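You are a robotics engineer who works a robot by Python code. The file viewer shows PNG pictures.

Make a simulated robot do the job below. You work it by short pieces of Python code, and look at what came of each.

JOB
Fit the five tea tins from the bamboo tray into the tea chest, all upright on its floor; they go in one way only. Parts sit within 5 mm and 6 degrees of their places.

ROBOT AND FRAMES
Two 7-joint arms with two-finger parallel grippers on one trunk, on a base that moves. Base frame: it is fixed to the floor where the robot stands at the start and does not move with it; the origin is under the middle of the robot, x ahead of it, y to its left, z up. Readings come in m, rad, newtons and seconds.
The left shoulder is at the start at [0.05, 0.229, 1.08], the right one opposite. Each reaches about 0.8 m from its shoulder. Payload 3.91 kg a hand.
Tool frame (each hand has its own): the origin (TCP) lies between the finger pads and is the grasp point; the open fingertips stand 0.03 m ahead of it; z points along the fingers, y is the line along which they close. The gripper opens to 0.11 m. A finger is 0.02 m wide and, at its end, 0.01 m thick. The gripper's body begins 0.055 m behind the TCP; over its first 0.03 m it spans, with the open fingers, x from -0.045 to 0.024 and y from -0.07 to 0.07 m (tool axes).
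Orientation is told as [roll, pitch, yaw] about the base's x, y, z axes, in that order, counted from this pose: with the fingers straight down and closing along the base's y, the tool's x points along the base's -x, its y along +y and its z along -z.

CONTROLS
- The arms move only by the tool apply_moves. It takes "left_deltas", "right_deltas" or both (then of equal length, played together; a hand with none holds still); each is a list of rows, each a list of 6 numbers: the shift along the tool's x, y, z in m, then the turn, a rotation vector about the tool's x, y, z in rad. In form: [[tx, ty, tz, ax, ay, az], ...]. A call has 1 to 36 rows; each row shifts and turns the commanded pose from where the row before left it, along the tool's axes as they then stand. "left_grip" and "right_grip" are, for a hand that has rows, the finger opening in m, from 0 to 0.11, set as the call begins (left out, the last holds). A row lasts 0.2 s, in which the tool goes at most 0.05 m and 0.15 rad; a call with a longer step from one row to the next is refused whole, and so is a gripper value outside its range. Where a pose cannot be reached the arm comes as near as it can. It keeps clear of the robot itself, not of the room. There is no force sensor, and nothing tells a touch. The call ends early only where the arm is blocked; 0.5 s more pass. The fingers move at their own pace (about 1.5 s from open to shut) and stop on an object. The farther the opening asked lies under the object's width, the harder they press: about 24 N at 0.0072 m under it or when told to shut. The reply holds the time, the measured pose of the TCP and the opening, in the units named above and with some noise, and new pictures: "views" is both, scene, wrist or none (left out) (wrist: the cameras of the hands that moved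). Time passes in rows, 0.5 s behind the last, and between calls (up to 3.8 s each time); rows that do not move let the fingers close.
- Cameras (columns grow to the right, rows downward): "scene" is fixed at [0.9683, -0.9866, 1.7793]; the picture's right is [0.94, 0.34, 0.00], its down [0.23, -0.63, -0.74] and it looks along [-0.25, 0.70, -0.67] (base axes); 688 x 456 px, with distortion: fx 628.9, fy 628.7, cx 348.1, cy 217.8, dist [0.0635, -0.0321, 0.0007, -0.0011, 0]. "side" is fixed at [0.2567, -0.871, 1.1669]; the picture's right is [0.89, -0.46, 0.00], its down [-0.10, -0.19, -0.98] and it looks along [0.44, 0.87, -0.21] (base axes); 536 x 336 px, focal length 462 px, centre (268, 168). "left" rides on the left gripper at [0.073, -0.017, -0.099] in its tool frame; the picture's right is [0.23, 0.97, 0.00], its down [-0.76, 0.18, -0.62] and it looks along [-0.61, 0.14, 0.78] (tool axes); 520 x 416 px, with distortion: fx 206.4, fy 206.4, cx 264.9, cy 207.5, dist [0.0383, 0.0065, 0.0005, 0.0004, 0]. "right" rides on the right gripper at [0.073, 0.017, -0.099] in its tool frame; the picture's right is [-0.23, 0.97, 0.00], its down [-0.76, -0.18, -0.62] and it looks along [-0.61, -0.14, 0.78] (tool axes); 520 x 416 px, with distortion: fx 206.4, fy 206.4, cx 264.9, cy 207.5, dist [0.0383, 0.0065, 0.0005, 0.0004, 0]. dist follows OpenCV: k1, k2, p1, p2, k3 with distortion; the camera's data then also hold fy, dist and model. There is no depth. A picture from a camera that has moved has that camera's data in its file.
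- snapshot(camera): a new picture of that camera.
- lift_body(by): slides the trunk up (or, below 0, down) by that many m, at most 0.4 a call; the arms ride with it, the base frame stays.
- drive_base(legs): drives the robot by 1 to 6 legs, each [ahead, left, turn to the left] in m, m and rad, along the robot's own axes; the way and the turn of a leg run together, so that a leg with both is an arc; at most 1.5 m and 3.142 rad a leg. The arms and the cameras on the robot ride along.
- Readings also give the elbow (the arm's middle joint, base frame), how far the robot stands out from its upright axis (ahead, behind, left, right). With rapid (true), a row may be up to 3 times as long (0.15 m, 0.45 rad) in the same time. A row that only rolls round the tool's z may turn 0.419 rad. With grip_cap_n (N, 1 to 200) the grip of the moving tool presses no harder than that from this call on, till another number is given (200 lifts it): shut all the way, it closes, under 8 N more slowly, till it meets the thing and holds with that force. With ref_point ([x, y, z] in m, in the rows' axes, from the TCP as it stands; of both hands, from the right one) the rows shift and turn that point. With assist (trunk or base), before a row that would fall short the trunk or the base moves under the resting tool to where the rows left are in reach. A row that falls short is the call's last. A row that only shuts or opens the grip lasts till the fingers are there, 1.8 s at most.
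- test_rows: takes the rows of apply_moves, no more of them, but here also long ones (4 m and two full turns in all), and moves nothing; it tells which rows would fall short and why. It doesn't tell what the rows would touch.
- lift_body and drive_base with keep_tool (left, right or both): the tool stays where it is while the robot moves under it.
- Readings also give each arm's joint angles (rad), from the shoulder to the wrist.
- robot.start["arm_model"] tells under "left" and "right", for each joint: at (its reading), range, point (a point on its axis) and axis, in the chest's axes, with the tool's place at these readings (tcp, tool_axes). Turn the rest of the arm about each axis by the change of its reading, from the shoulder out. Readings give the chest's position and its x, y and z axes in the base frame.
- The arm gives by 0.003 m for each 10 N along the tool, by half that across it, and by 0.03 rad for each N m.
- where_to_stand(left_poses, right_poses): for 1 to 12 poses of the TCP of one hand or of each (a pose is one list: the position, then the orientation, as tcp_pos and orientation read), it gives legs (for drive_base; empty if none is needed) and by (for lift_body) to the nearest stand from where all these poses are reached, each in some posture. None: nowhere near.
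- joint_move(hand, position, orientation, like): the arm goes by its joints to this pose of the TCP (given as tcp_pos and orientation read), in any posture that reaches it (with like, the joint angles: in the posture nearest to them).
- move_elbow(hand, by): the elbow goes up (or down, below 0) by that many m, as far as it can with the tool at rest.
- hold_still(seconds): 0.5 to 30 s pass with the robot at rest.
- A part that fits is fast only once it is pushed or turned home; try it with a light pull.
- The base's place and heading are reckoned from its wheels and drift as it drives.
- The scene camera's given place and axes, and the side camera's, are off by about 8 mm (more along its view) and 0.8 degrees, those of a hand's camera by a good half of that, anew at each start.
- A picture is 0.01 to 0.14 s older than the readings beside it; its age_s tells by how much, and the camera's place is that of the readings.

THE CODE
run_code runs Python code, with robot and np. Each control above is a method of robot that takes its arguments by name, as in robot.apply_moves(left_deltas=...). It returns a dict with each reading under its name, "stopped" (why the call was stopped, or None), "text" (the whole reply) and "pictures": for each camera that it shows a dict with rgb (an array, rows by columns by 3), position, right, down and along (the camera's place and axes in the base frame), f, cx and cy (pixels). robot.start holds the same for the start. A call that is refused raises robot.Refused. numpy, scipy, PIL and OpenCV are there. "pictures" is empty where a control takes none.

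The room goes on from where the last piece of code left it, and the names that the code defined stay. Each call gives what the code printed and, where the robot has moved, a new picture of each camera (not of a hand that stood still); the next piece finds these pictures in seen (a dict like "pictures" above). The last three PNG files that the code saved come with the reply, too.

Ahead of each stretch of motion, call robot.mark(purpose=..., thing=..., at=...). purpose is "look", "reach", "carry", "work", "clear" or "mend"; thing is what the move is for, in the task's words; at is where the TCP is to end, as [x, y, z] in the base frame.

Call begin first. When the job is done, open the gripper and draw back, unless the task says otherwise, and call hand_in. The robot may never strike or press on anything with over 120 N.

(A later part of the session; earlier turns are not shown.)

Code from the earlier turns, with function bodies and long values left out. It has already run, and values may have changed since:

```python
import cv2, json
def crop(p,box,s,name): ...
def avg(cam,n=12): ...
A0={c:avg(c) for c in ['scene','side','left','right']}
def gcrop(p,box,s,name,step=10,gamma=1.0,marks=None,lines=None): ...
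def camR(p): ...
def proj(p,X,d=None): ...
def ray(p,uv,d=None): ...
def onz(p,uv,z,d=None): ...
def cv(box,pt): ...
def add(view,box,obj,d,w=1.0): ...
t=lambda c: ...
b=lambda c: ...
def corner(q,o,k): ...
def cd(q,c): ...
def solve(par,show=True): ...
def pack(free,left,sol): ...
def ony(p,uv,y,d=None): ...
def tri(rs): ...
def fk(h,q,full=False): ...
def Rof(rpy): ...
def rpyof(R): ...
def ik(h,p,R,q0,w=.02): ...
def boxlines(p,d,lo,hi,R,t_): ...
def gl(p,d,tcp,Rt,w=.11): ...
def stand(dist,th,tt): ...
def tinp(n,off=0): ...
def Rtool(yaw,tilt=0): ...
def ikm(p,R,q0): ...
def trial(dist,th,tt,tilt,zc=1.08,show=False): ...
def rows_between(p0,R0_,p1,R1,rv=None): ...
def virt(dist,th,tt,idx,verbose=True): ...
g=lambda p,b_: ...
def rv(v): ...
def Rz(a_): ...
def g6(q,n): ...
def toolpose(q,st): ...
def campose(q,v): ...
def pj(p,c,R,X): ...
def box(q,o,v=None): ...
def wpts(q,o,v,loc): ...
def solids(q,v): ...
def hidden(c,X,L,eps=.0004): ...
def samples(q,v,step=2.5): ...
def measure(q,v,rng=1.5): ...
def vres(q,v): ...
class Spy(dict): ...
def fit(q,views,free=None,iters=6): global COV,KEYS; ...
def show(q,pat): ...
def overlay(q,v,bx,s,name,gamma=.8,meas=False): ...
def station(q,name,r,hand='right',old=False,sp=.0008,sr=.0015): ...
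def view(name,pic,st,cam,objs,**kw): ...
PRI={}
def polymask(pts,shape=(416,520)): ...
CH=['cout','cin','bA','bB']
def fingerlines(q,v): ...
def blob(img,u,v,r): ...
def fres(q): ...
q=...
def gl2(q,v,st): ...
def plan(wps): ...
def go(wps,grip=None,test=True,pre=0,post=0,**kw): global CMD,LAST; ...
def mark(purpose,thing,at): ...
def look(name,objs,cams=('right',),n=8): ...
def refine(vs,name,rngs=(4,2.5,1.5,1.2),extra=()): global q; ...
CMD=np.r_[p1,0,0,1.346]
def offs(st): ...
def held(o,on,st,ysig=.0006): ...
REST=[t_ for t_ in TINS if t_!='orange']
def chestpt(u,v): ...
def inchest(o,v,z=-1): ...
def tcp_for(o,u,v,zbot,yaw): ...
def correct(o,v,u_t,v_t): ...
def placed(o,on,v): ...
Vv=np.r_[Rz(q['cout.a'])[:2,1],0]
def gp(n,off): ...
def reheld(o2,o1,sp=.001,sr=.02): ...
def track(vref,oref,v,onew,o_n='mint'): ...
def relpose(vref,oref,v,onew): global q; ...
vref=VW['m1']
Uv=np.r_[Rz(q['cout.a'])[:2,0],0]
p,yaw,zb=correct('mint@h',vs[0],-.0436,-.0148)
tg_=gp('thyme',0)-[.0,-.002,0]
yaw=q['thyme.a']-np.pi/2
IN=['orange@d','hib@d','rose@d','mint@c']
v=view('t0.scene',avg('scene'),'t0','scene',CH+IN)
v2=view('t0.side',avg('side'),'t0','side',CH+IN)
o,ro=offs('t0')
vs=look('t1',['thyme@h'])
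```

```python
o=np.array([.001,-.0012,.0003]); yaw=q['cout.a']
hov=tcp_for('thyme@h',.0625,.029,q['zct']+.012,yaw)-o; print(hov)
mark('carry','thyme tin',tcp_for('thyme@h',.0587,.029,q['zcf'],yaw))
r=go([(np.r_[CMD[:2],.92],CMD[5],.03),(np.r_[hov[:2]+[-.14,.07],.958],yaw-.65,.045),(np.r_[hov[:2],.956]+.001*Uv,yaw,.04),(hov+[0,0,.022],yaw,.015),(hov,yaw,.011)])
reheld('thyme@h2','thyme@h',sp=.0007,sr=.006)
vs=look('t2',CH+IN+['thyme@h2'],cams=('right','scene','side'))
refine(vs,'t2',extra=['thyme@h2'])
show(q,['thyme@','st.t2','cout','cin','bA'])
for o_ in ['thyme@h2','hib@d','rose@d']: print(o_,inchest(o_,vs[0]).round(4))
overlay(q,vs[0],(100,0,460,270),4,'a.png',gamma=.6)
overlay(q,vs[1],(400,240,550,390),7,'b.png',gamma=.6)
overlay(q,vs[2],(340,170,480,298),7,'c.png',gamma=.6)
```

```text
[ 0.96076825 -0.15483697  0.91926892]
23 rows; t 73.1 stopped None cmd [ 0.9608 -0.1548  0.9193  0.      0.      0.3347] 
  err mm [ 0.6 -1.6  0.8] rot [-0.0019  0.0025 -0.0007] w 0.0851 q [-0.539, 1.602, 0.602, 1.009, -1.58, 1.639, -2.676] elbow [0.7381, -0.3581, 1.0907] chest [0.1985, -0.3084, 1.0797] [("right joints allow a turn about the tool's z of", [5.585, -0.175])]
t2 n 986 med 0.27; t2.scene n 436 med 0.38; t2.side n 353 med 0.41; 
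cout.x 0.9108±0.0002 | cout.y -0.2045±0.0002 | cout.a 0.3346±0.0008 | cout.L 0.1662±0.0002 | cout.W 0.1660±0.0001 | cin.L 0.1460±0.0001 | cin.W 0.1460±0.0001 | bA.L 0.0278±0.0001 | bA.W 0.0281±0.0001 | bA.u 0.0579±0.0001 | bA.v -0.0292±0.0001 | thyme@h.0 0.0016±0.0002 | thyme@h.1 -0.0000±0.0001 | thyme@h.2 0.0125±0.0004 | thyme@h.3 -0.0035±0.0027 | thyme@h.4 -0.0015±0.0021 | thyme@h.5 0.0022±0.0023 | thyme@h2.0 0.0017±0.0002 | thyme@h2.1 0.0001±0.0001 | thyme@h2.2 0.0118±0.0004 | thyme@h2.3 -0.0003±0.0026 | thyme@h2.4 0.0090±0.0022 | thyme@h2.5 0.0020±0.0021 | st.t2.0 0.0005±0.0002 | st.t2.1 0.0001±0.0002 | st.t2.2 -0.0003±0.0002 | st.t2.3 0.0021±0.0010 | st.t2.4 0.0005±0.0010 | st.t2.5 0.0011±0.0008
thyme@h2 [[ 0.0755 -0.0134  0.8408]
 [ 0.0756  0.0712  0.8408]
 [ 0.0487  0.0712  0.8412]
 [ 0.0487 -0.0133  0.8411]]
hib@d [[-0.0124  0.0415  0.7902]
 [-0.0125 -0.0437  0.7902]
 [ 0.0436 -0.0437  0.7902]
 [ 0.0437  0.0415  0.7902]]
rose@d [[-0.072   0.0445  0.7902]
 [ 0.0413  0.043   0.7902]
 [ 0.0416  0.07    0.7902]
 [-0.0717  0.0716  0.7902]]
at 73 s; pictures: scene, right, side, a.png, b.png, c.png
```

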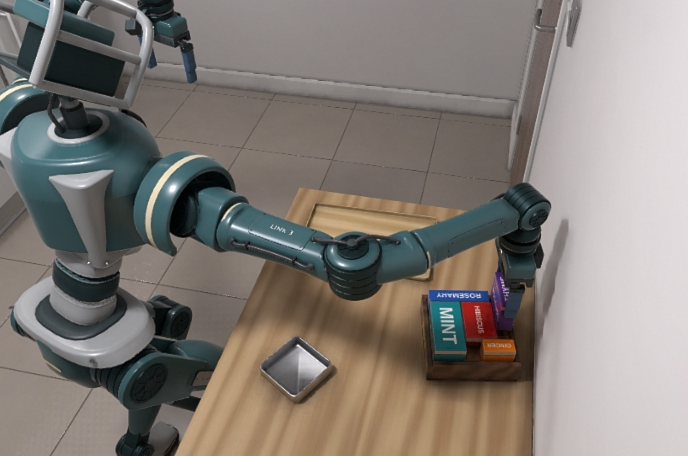

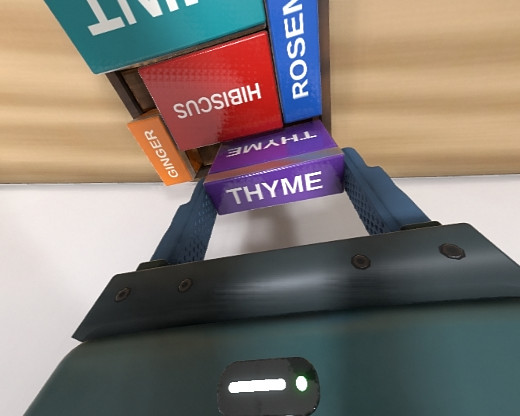

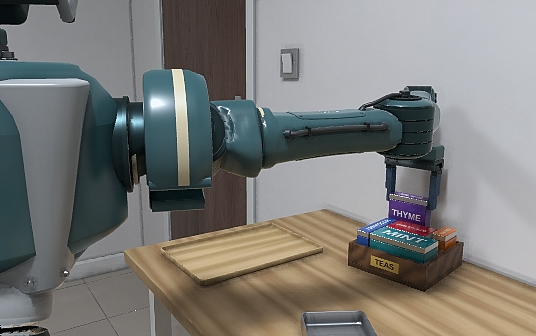

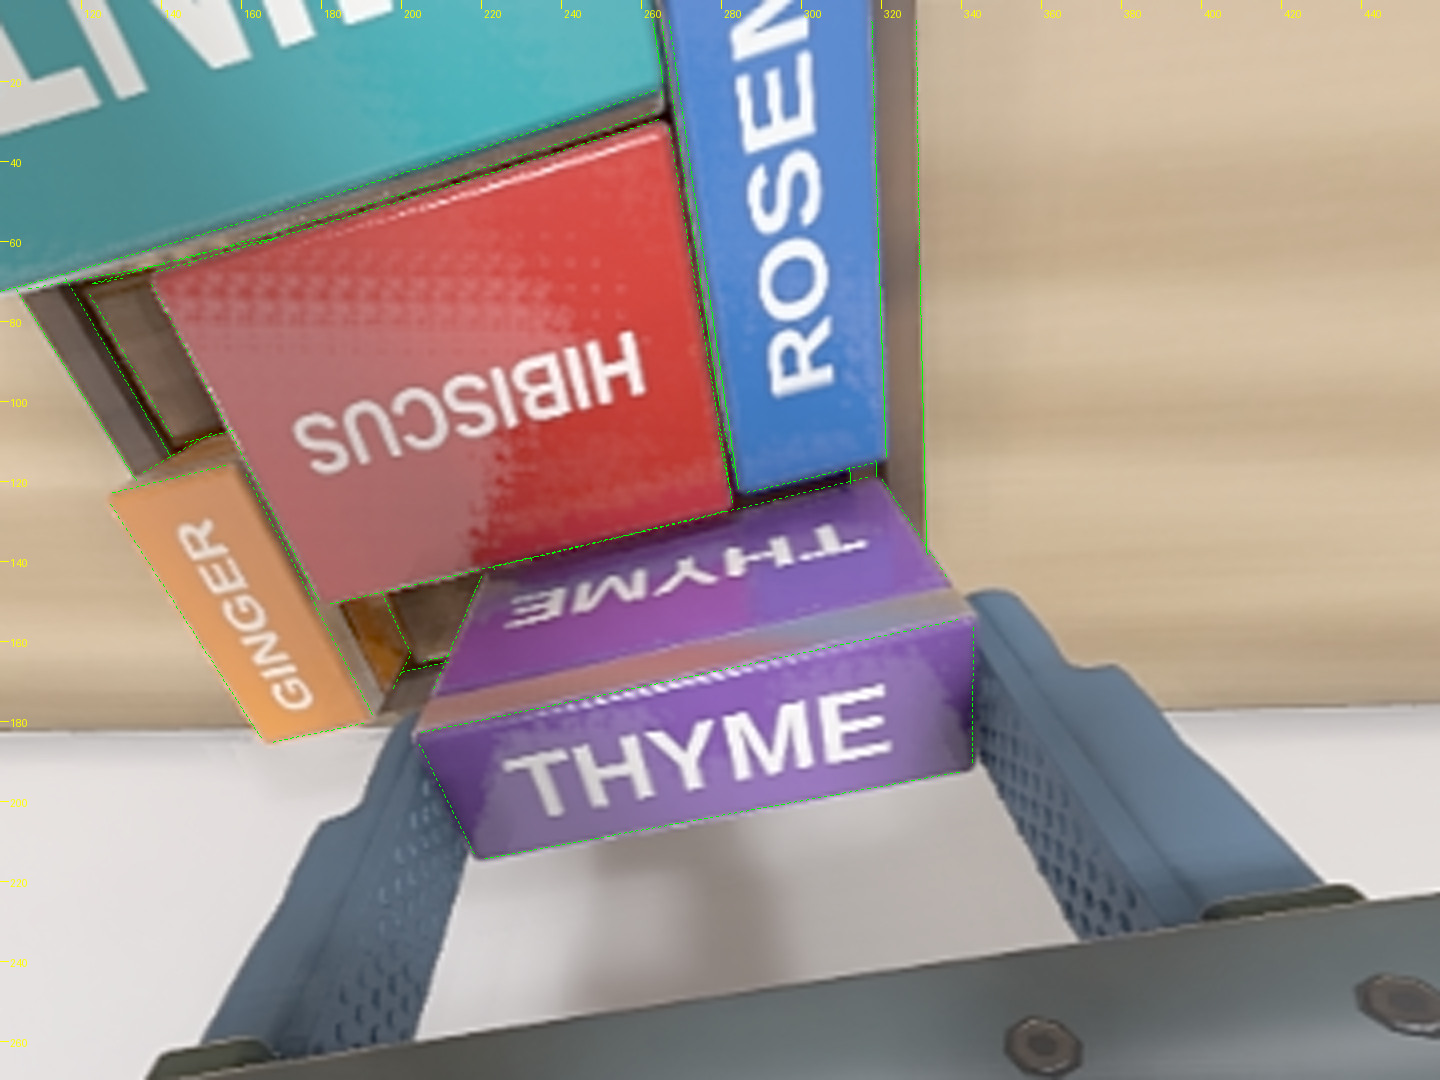

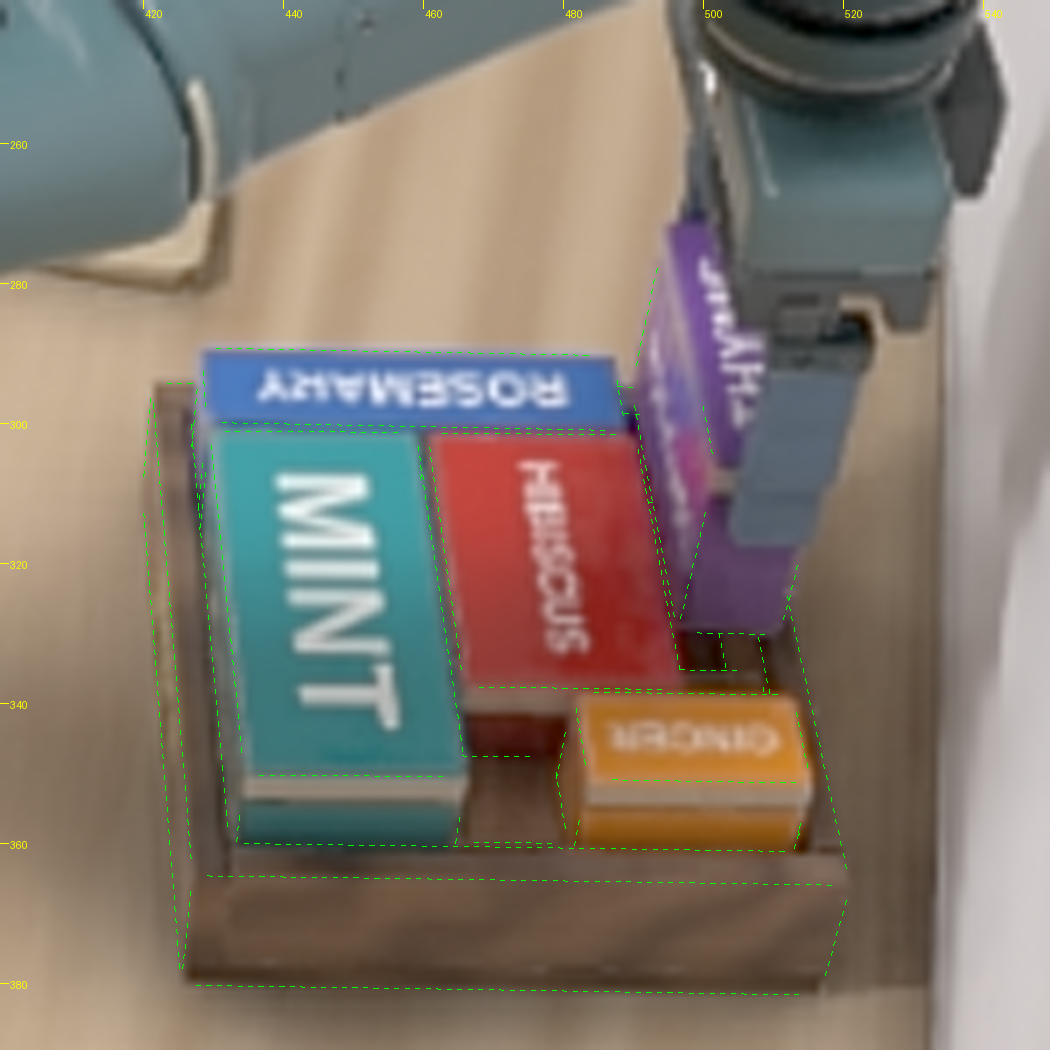

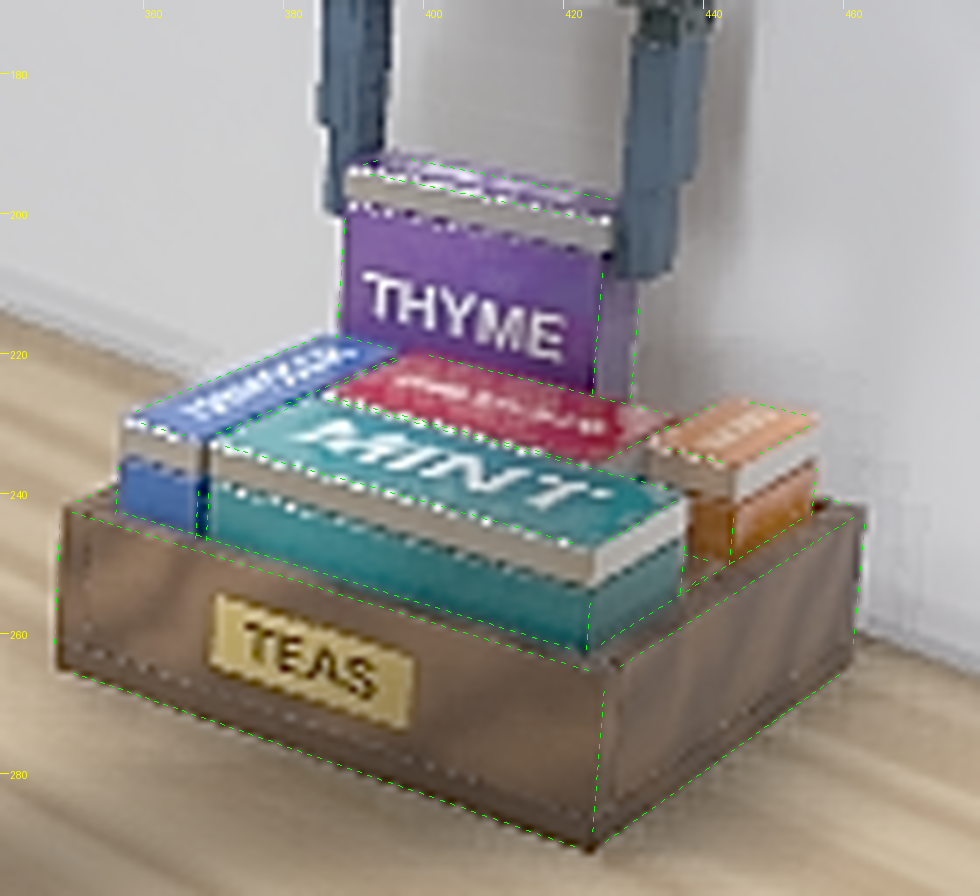

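```python
p,yaw,zb=correct('thyme@h2',vs[0],.058,.029)
r=go([(p-[0,0,.002],yaw,.003),(p+[0,0,q['zct']-.009-zb],yaw,.006)])
vs=look('t3',CH+IN+['thyme@h2'],cams=('right','scene'))
refine(vs,'t3')
show(q,['thyme@h2','st.t3']); print(inchest('thyme@h2',vs[0]).round(4))
overlay(q,vs[0],(100,0,460,270),3,'a.png',gamma=.6)
overlay(q,vs[1],(400,240,550,390),6,'b.png',gamma=.6)
```

```text
foot [0.0621 0.0289 0.841 ] ang -0.0007 shift mm [-3.9 -1.3  0. ]
8 rows; t 75.1 stopped None cmd [ 0.9568 -0.1561  0.8979  0.      0.      0.3354] 
  err mm [ 1.2 -1.7  2.3] rot [-0.0019  0.0025 -0.0014] w 0.0851 q [-0.536, 1.56, 0.586, 1.051, -1.604, 1.611, -2.656] elbow [0.7369, -0.3621, 1.0795] chest [0.1984, -0.3084, 1.0797] [("right joints allow a turn about the tool's z of", [5.585, -0.349])]
t3 n 1061 med 0.2; t3.scene n 406 med 0.41; 
thyme@h2.0 0.0017±0.0002 | thyme@h2.1 0.0001±0.0001 | thyme@h2.2 0.0118±0.0004 | thyme@h2.3 -0.0004±0.0023 | thyme@h2.4 0.0095±0.0020 | thyme@h2.5 0.0015±0.0018 | st.t3.0 0.0002±0.0002 | st.t3.1 -0.0002±0.0002 | st.t3.2 -0.0008±0.0002 | st.t3.3 -0.0004±0.0010 | st.t3.4 0.0030±0.0009 | st.t3.5 0.0011±0.0008
[[ 0.0702 -0.0137  0.82  ]
 [ 0.0703  0.0709  0.82  ]
 [ 0.0434  0.0709  0.8204]
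 [ 0.0434 -0.0136  0.8204]]
at 75 s; pictures: scene, right, side, a.png, b.png
```

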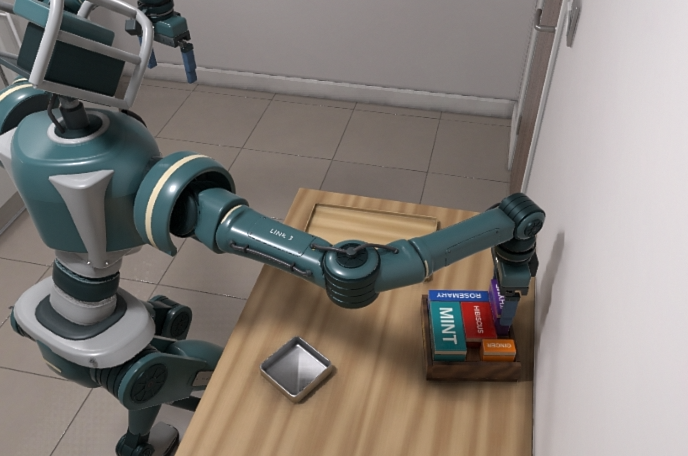

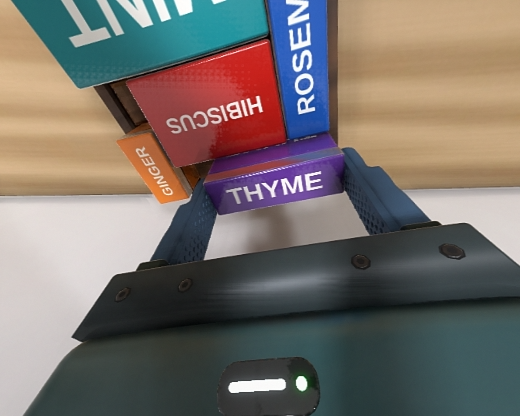

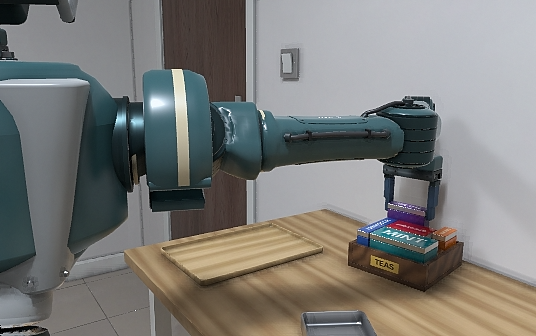

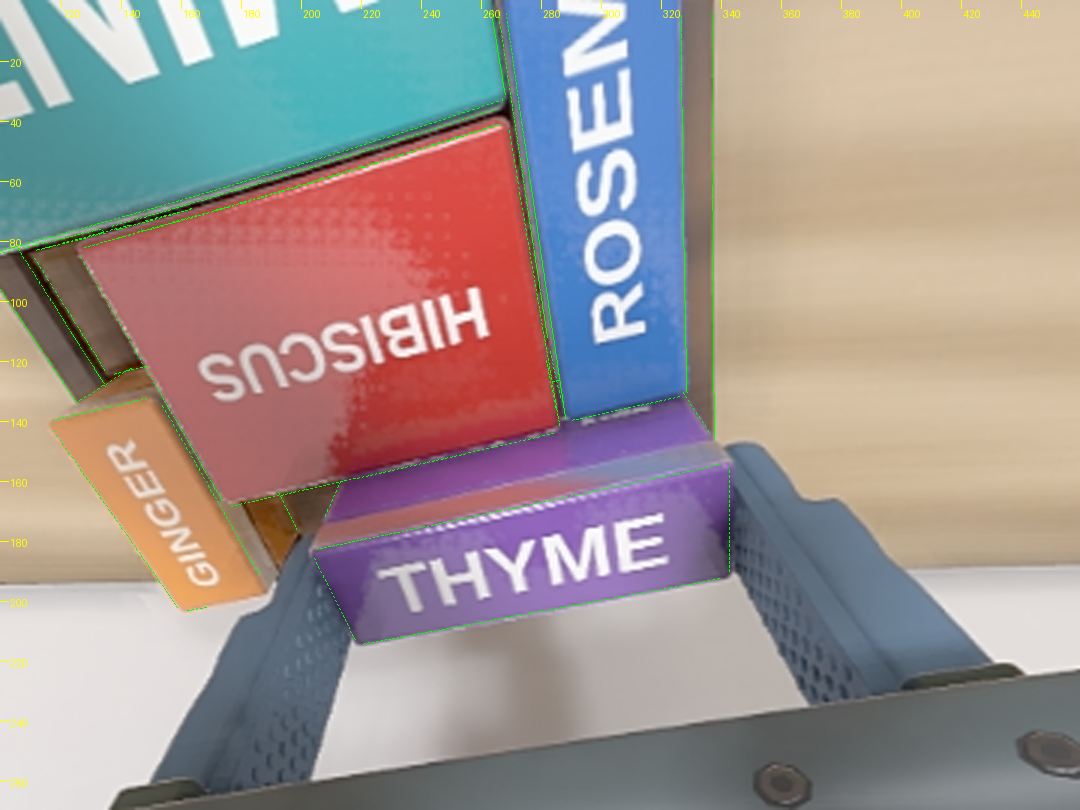

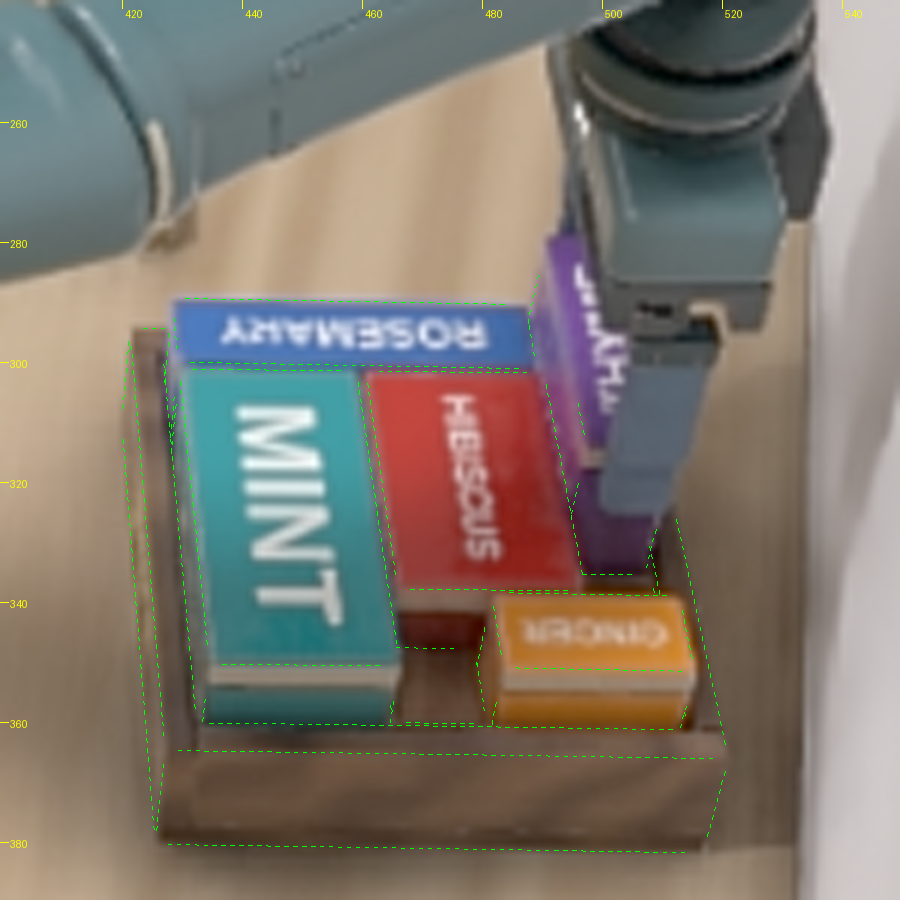

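```python
p,yaw,zb=correct('thyme@h2',vs[0],.0576,.029)
r=go([(p+[0,0,q['zcf']-.0005-zb],CMD[5],.008)])
vs=look('t4',CH+IN+['thyme@h2'],cams=('right','scene','side'))
refine(vs,'t4')
show(q,['thyme@h2','st.t4','zcf']); print(inchest('thyme@h2',vs[0]).round(4))
overlay(q,vs[0],(80,0,460,270),3,'a.png',gamma=.6)
overlay(q,vs[2],(340,170,480,298),7,'c.png',gamma=.6)
```

```text
foot [0.0568 0.0286 0.8202] ang -0.0009 shift mm [0.6 0.6 0. ]
6 rows; t 76.6 stopped None cmd [ 0.9575 -0.1555  0.8674  0.      0.      0.3354] 
  err mm [ 2.1 -1.2 -0.2] rot [ 0.0006  0.0013 -0.0014] w 0.0851 q [-0.592, 1.573, 0.508, 1.042, -1.525, 1.499, -2.66] elbow [0.7374, -0.36, 1.078] chest [0.1984, -0.3084, 1.0797] [("right joints allow a turn about the tool's z of", [5.585, -0.349])]
t4 n 1367 med 0.22; t4.scene n 382 med 0.4; t4.side n 332 med 0.39; 
zcf 0.7902±0.0004 | thyme@h2.0 0.0016±0.0002 | thyme@h2.1 0.0001±0.0001 | thyme@h2.2 0.0118±0.0004 | thyme@h2.3 0.0014±0.0022 | thyme@h2.4 0.0104±0.0018 | thyme@h2.5 0.0008±0.0017 | st.t4.0 0.0001±0.0002 | st.t4.1 -0.0001±0.0002 | st.t4.2 -0.0001±0.0002 | st.t4.3 0.0014±0.0008 | st.t4.4 0.0010±0.0008 | st.t4.5 0.0003±0.0007
[[ 0.0716 -0.0128  0.7895]
 [ 0.0716  0.0717  0.7895]
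 [ 0.0448  0.0717  0.7898]
 [ 0.0448 -0.0128  0.7898]]
at 77 s; pictures: scene, right, side, a.png, c.png
```

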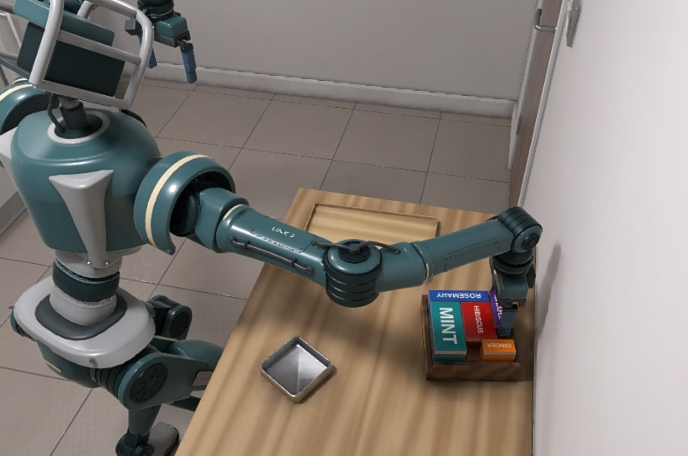

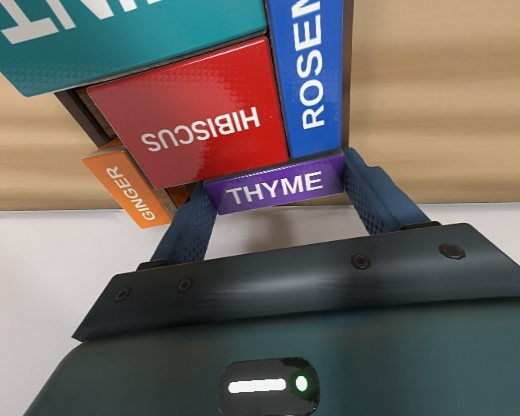

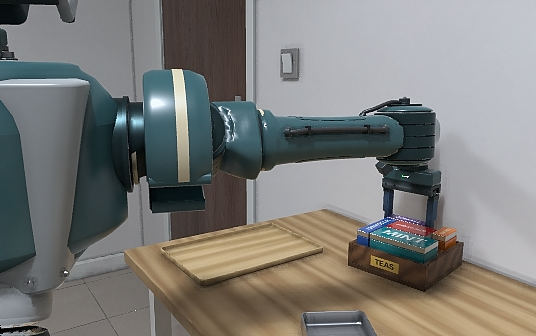

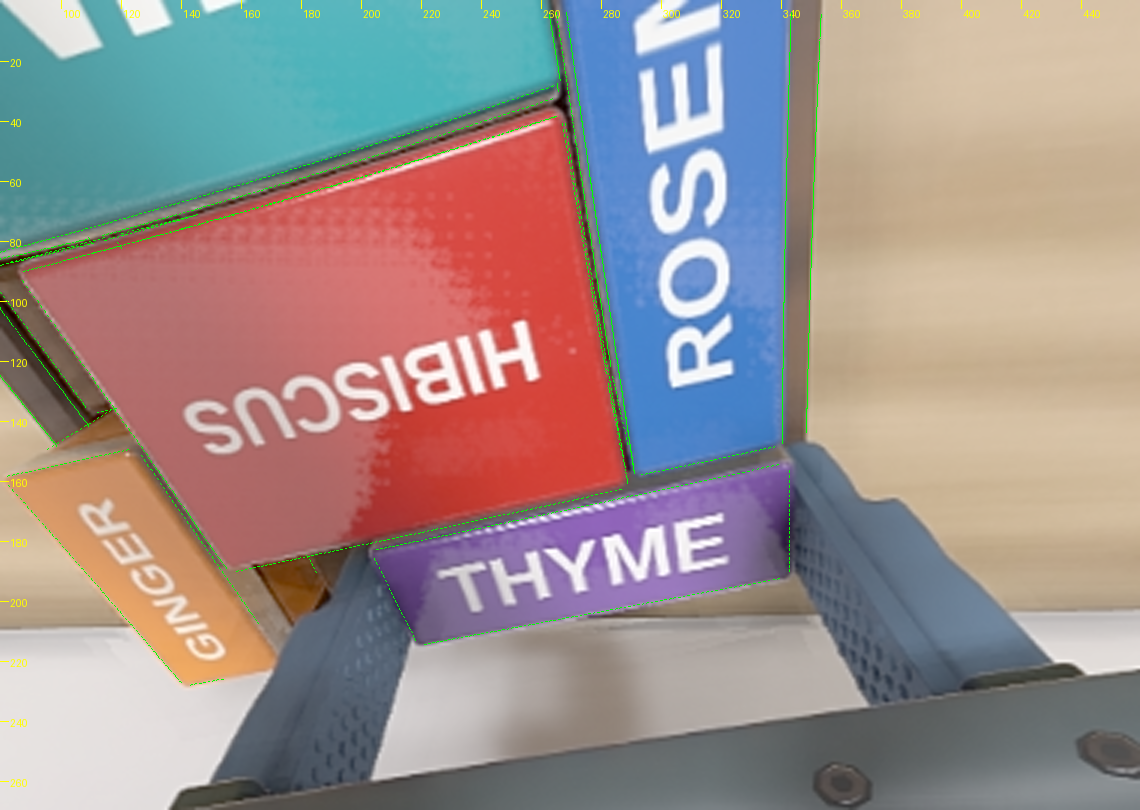

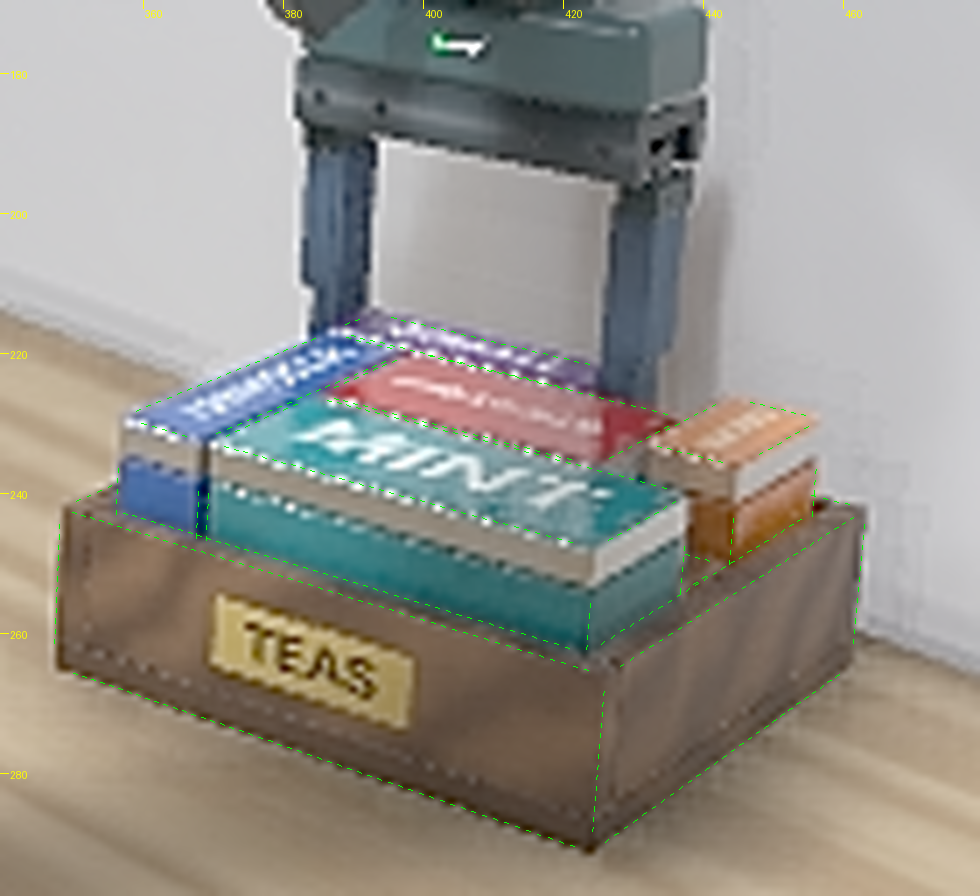

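```python
placed('thyme@c','thyme@h2',vs[0])
end=np.array([.82,-.17,1.0])
mark('clear','thyme tin',end)
r=go([],grip=.097,post=1)
r=go([(CMD[:3]+[0,0,.055],CMD[5],.025),(end,CMD[5]-.1,.04)])
FIN=[]
for n,k0 in(('orange','@d'),('hib','@d'),('rose','@d'),('mint','@c'),('thyme','@c')):
    for k in('.x','.y','.a'): q[n+'@f'+k]=q[n+k0+k]; PRI[n+'@f'+k]=(q[n+k0+k],.003 if k!='.a' else .05)
    FIN.append(n+'@f')
vs=look('end',CH+FIN,cams=('right','scene','side')); refine(vs,'end')
nom={'orange':(1.5,-2),'hib':(.5,0),'rose':(-.5,2),'mint':(-1.5,-.5),'thyme':(2,1)}
for o_ in FIN:
    X=inchest(o_,vs[0]); e=X[1]-X[0]; ang=(np.arctan2(e[1],e[0])+np.pi/4)%(np.pi/2)-np.pi/4
    print(o_,'off mm',((X.mean(0)[:2]-.029*np.array(nom[o_[:-2]]))*1e3).round(1),'deg',np.degrees(ang).round(1))
for b_ in[(258,335,336,405),(296,250,440,282)]:
    print(cv2.phaseCorrelate(g(A0['scene'],b_),g(vs[1]['pic'],b_)))
overlay(q,vs[0],(100,60,400,280),4,'a.png',gamma=.7)
overlay(q,vs[1],(410,275,540,390),8,'b.png',gamma=.7)
overlay(q,vs[2],(340,200,480,298),8,'c.png',gamma=.7)
```

```text
1 rows; t 77.2 stopped None cmd [ 0.9575 -0.1555  0.8674  0.      0.      0.3354] 
  err mm [ 2.1 -1.3 -0.3] rot [ 0.0006  0.0013 -0.0014] w 0.0972 q [-0.592, 1.573, 0.508, 1.042, -1.525, 1.499, -2.66] elbow [0.7374, -0.36, 1.078] chest [0.1984, -0.3084, 1.0797] [("right joints allow a turn about the tool's z of", [5.585, -0.349])]
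9 rows; t 79.6 stopped None cmd [ 0.82   -0.17    1.      0.      0.      0.2354] 
  err mm [ 0.9 -2.2 -1.8] rot [ 0.0061  0.0004 -0.0004] w 0.0972 q [-1.129, 1.34, 1.578, 1.73, -1.602, 2.014, -2.11] elbow [0.7206, -0.4247, 1.0602] chest [0.1981, -0.3083, 1.0806] [("right joints allow a turn about the tool's z of", [0.0, 0.0])]
end n 551 med 0.32; end.scene n 436 med 0.35; end.side n 312 med 0.39; 
orange@f off mm [-0.4 -1.1] deg 0.3
hib@f off mm [ 0.3 -0.6] deg 0.7
rose@f off mm [-1.  -0.2] deg -0.7
mint@f off mm [ 0.3 -0.8] deg 0.1
thyme@f off mm [0.4 0.5] deg 0.8
((-0.1648372253772763, 0.06875169036653972), 0.5718476404746373)
((41.41708339839476, -11.204656633023859), 0.05172509172310432)
at 80 s; pictures: scene, right, side, a.png, b.png, c.png
```

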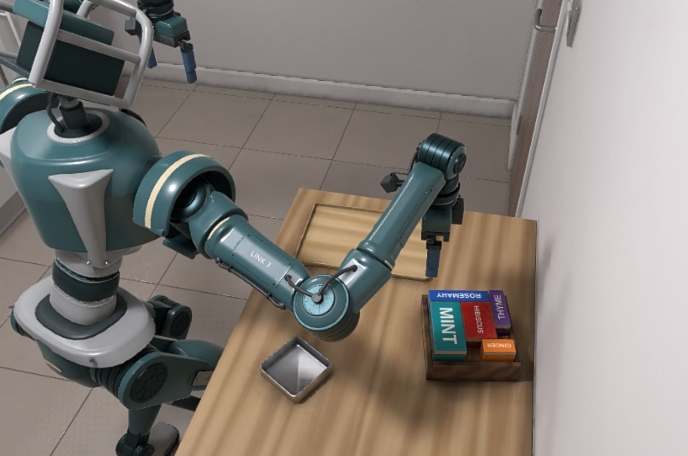

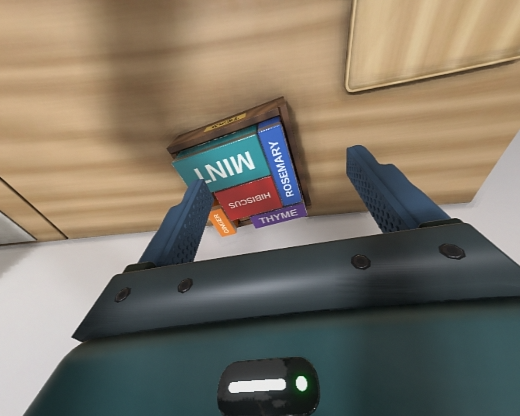

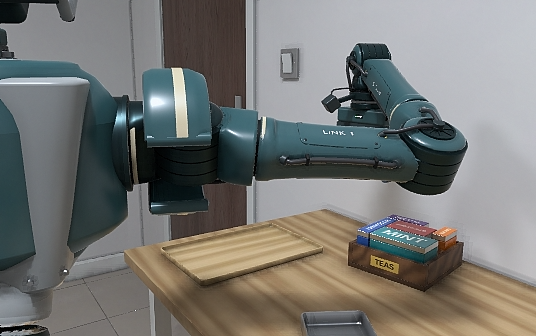

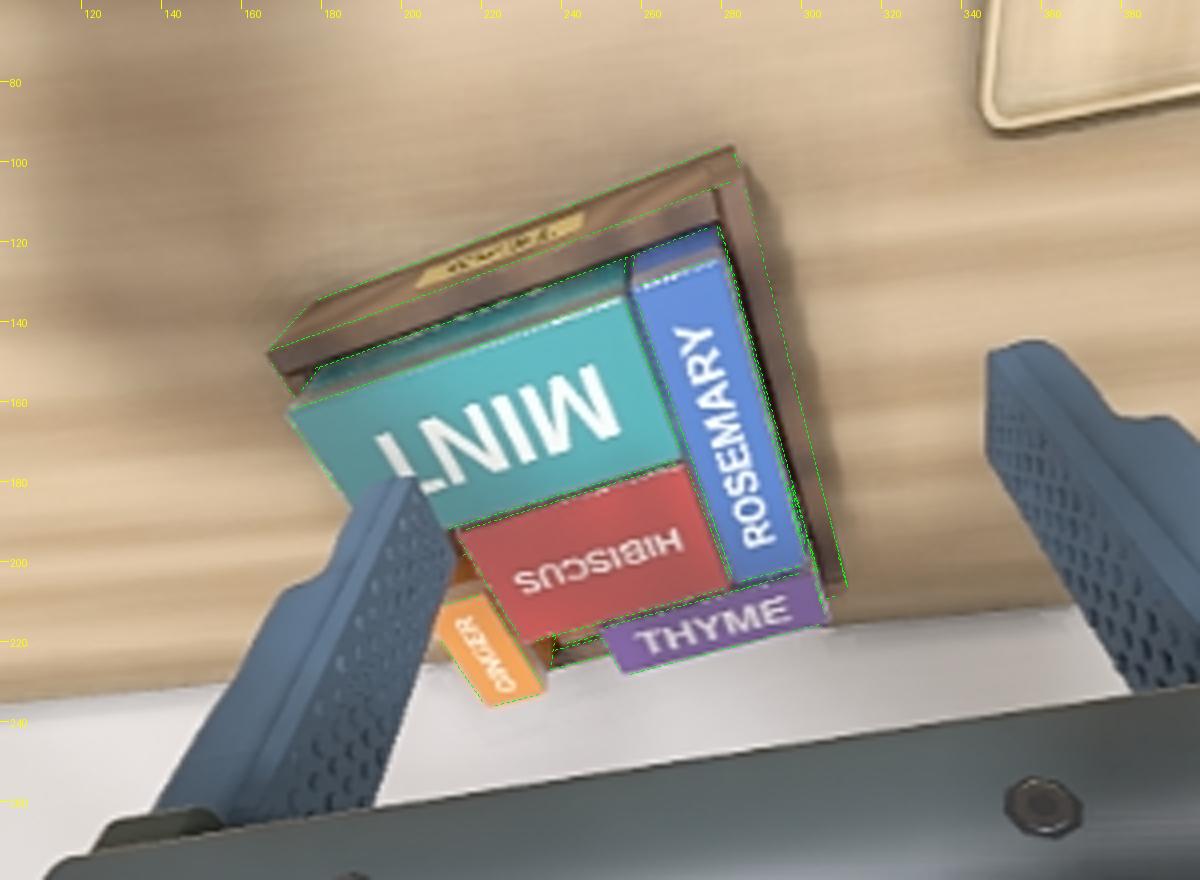

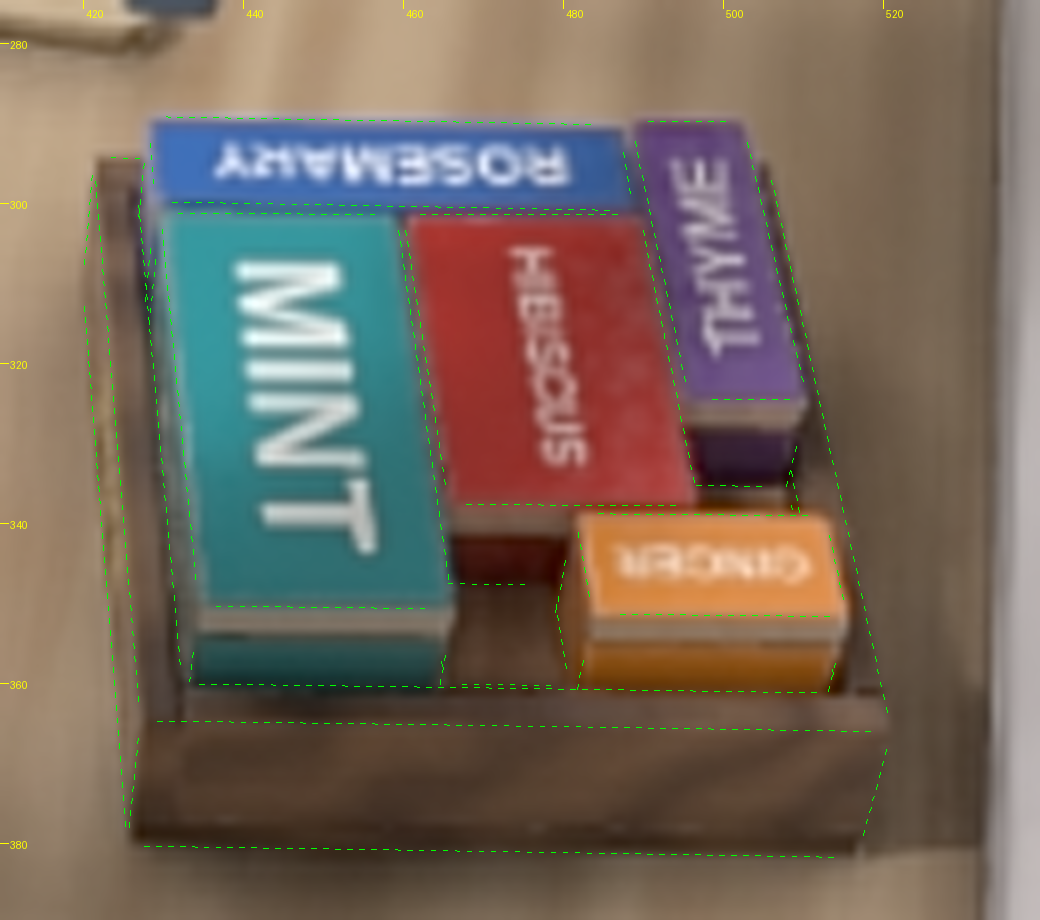

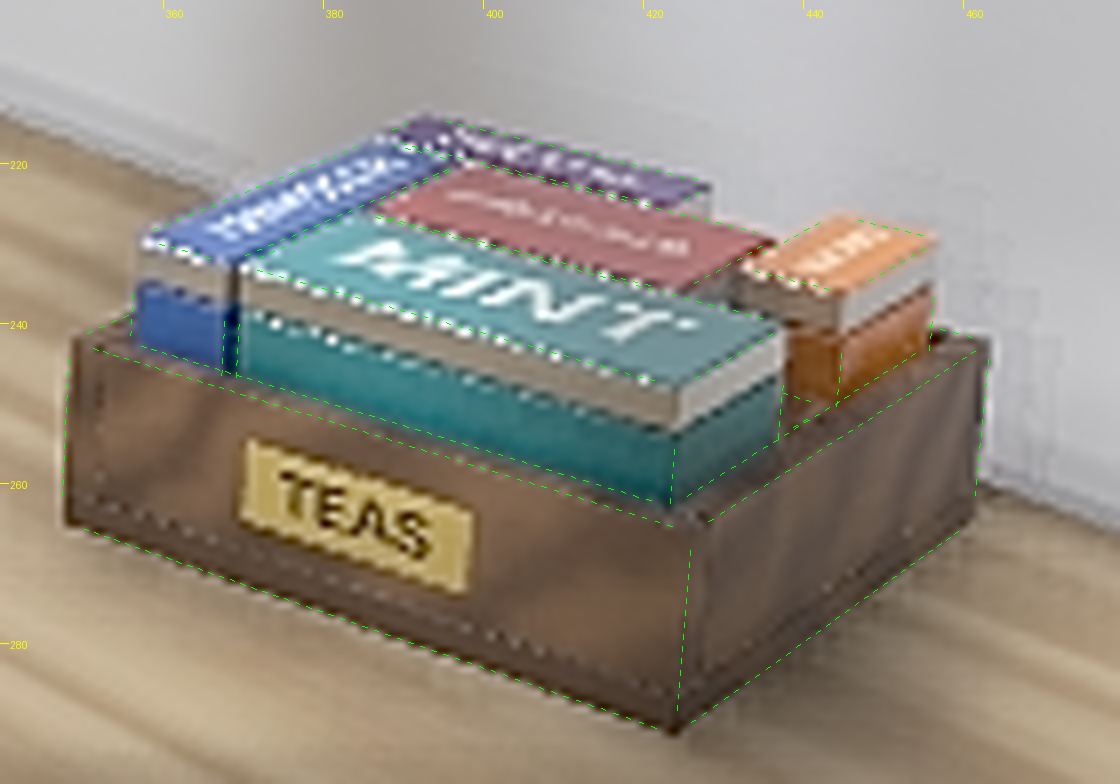

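Request:
hand_in()

```text
Handed in.
```

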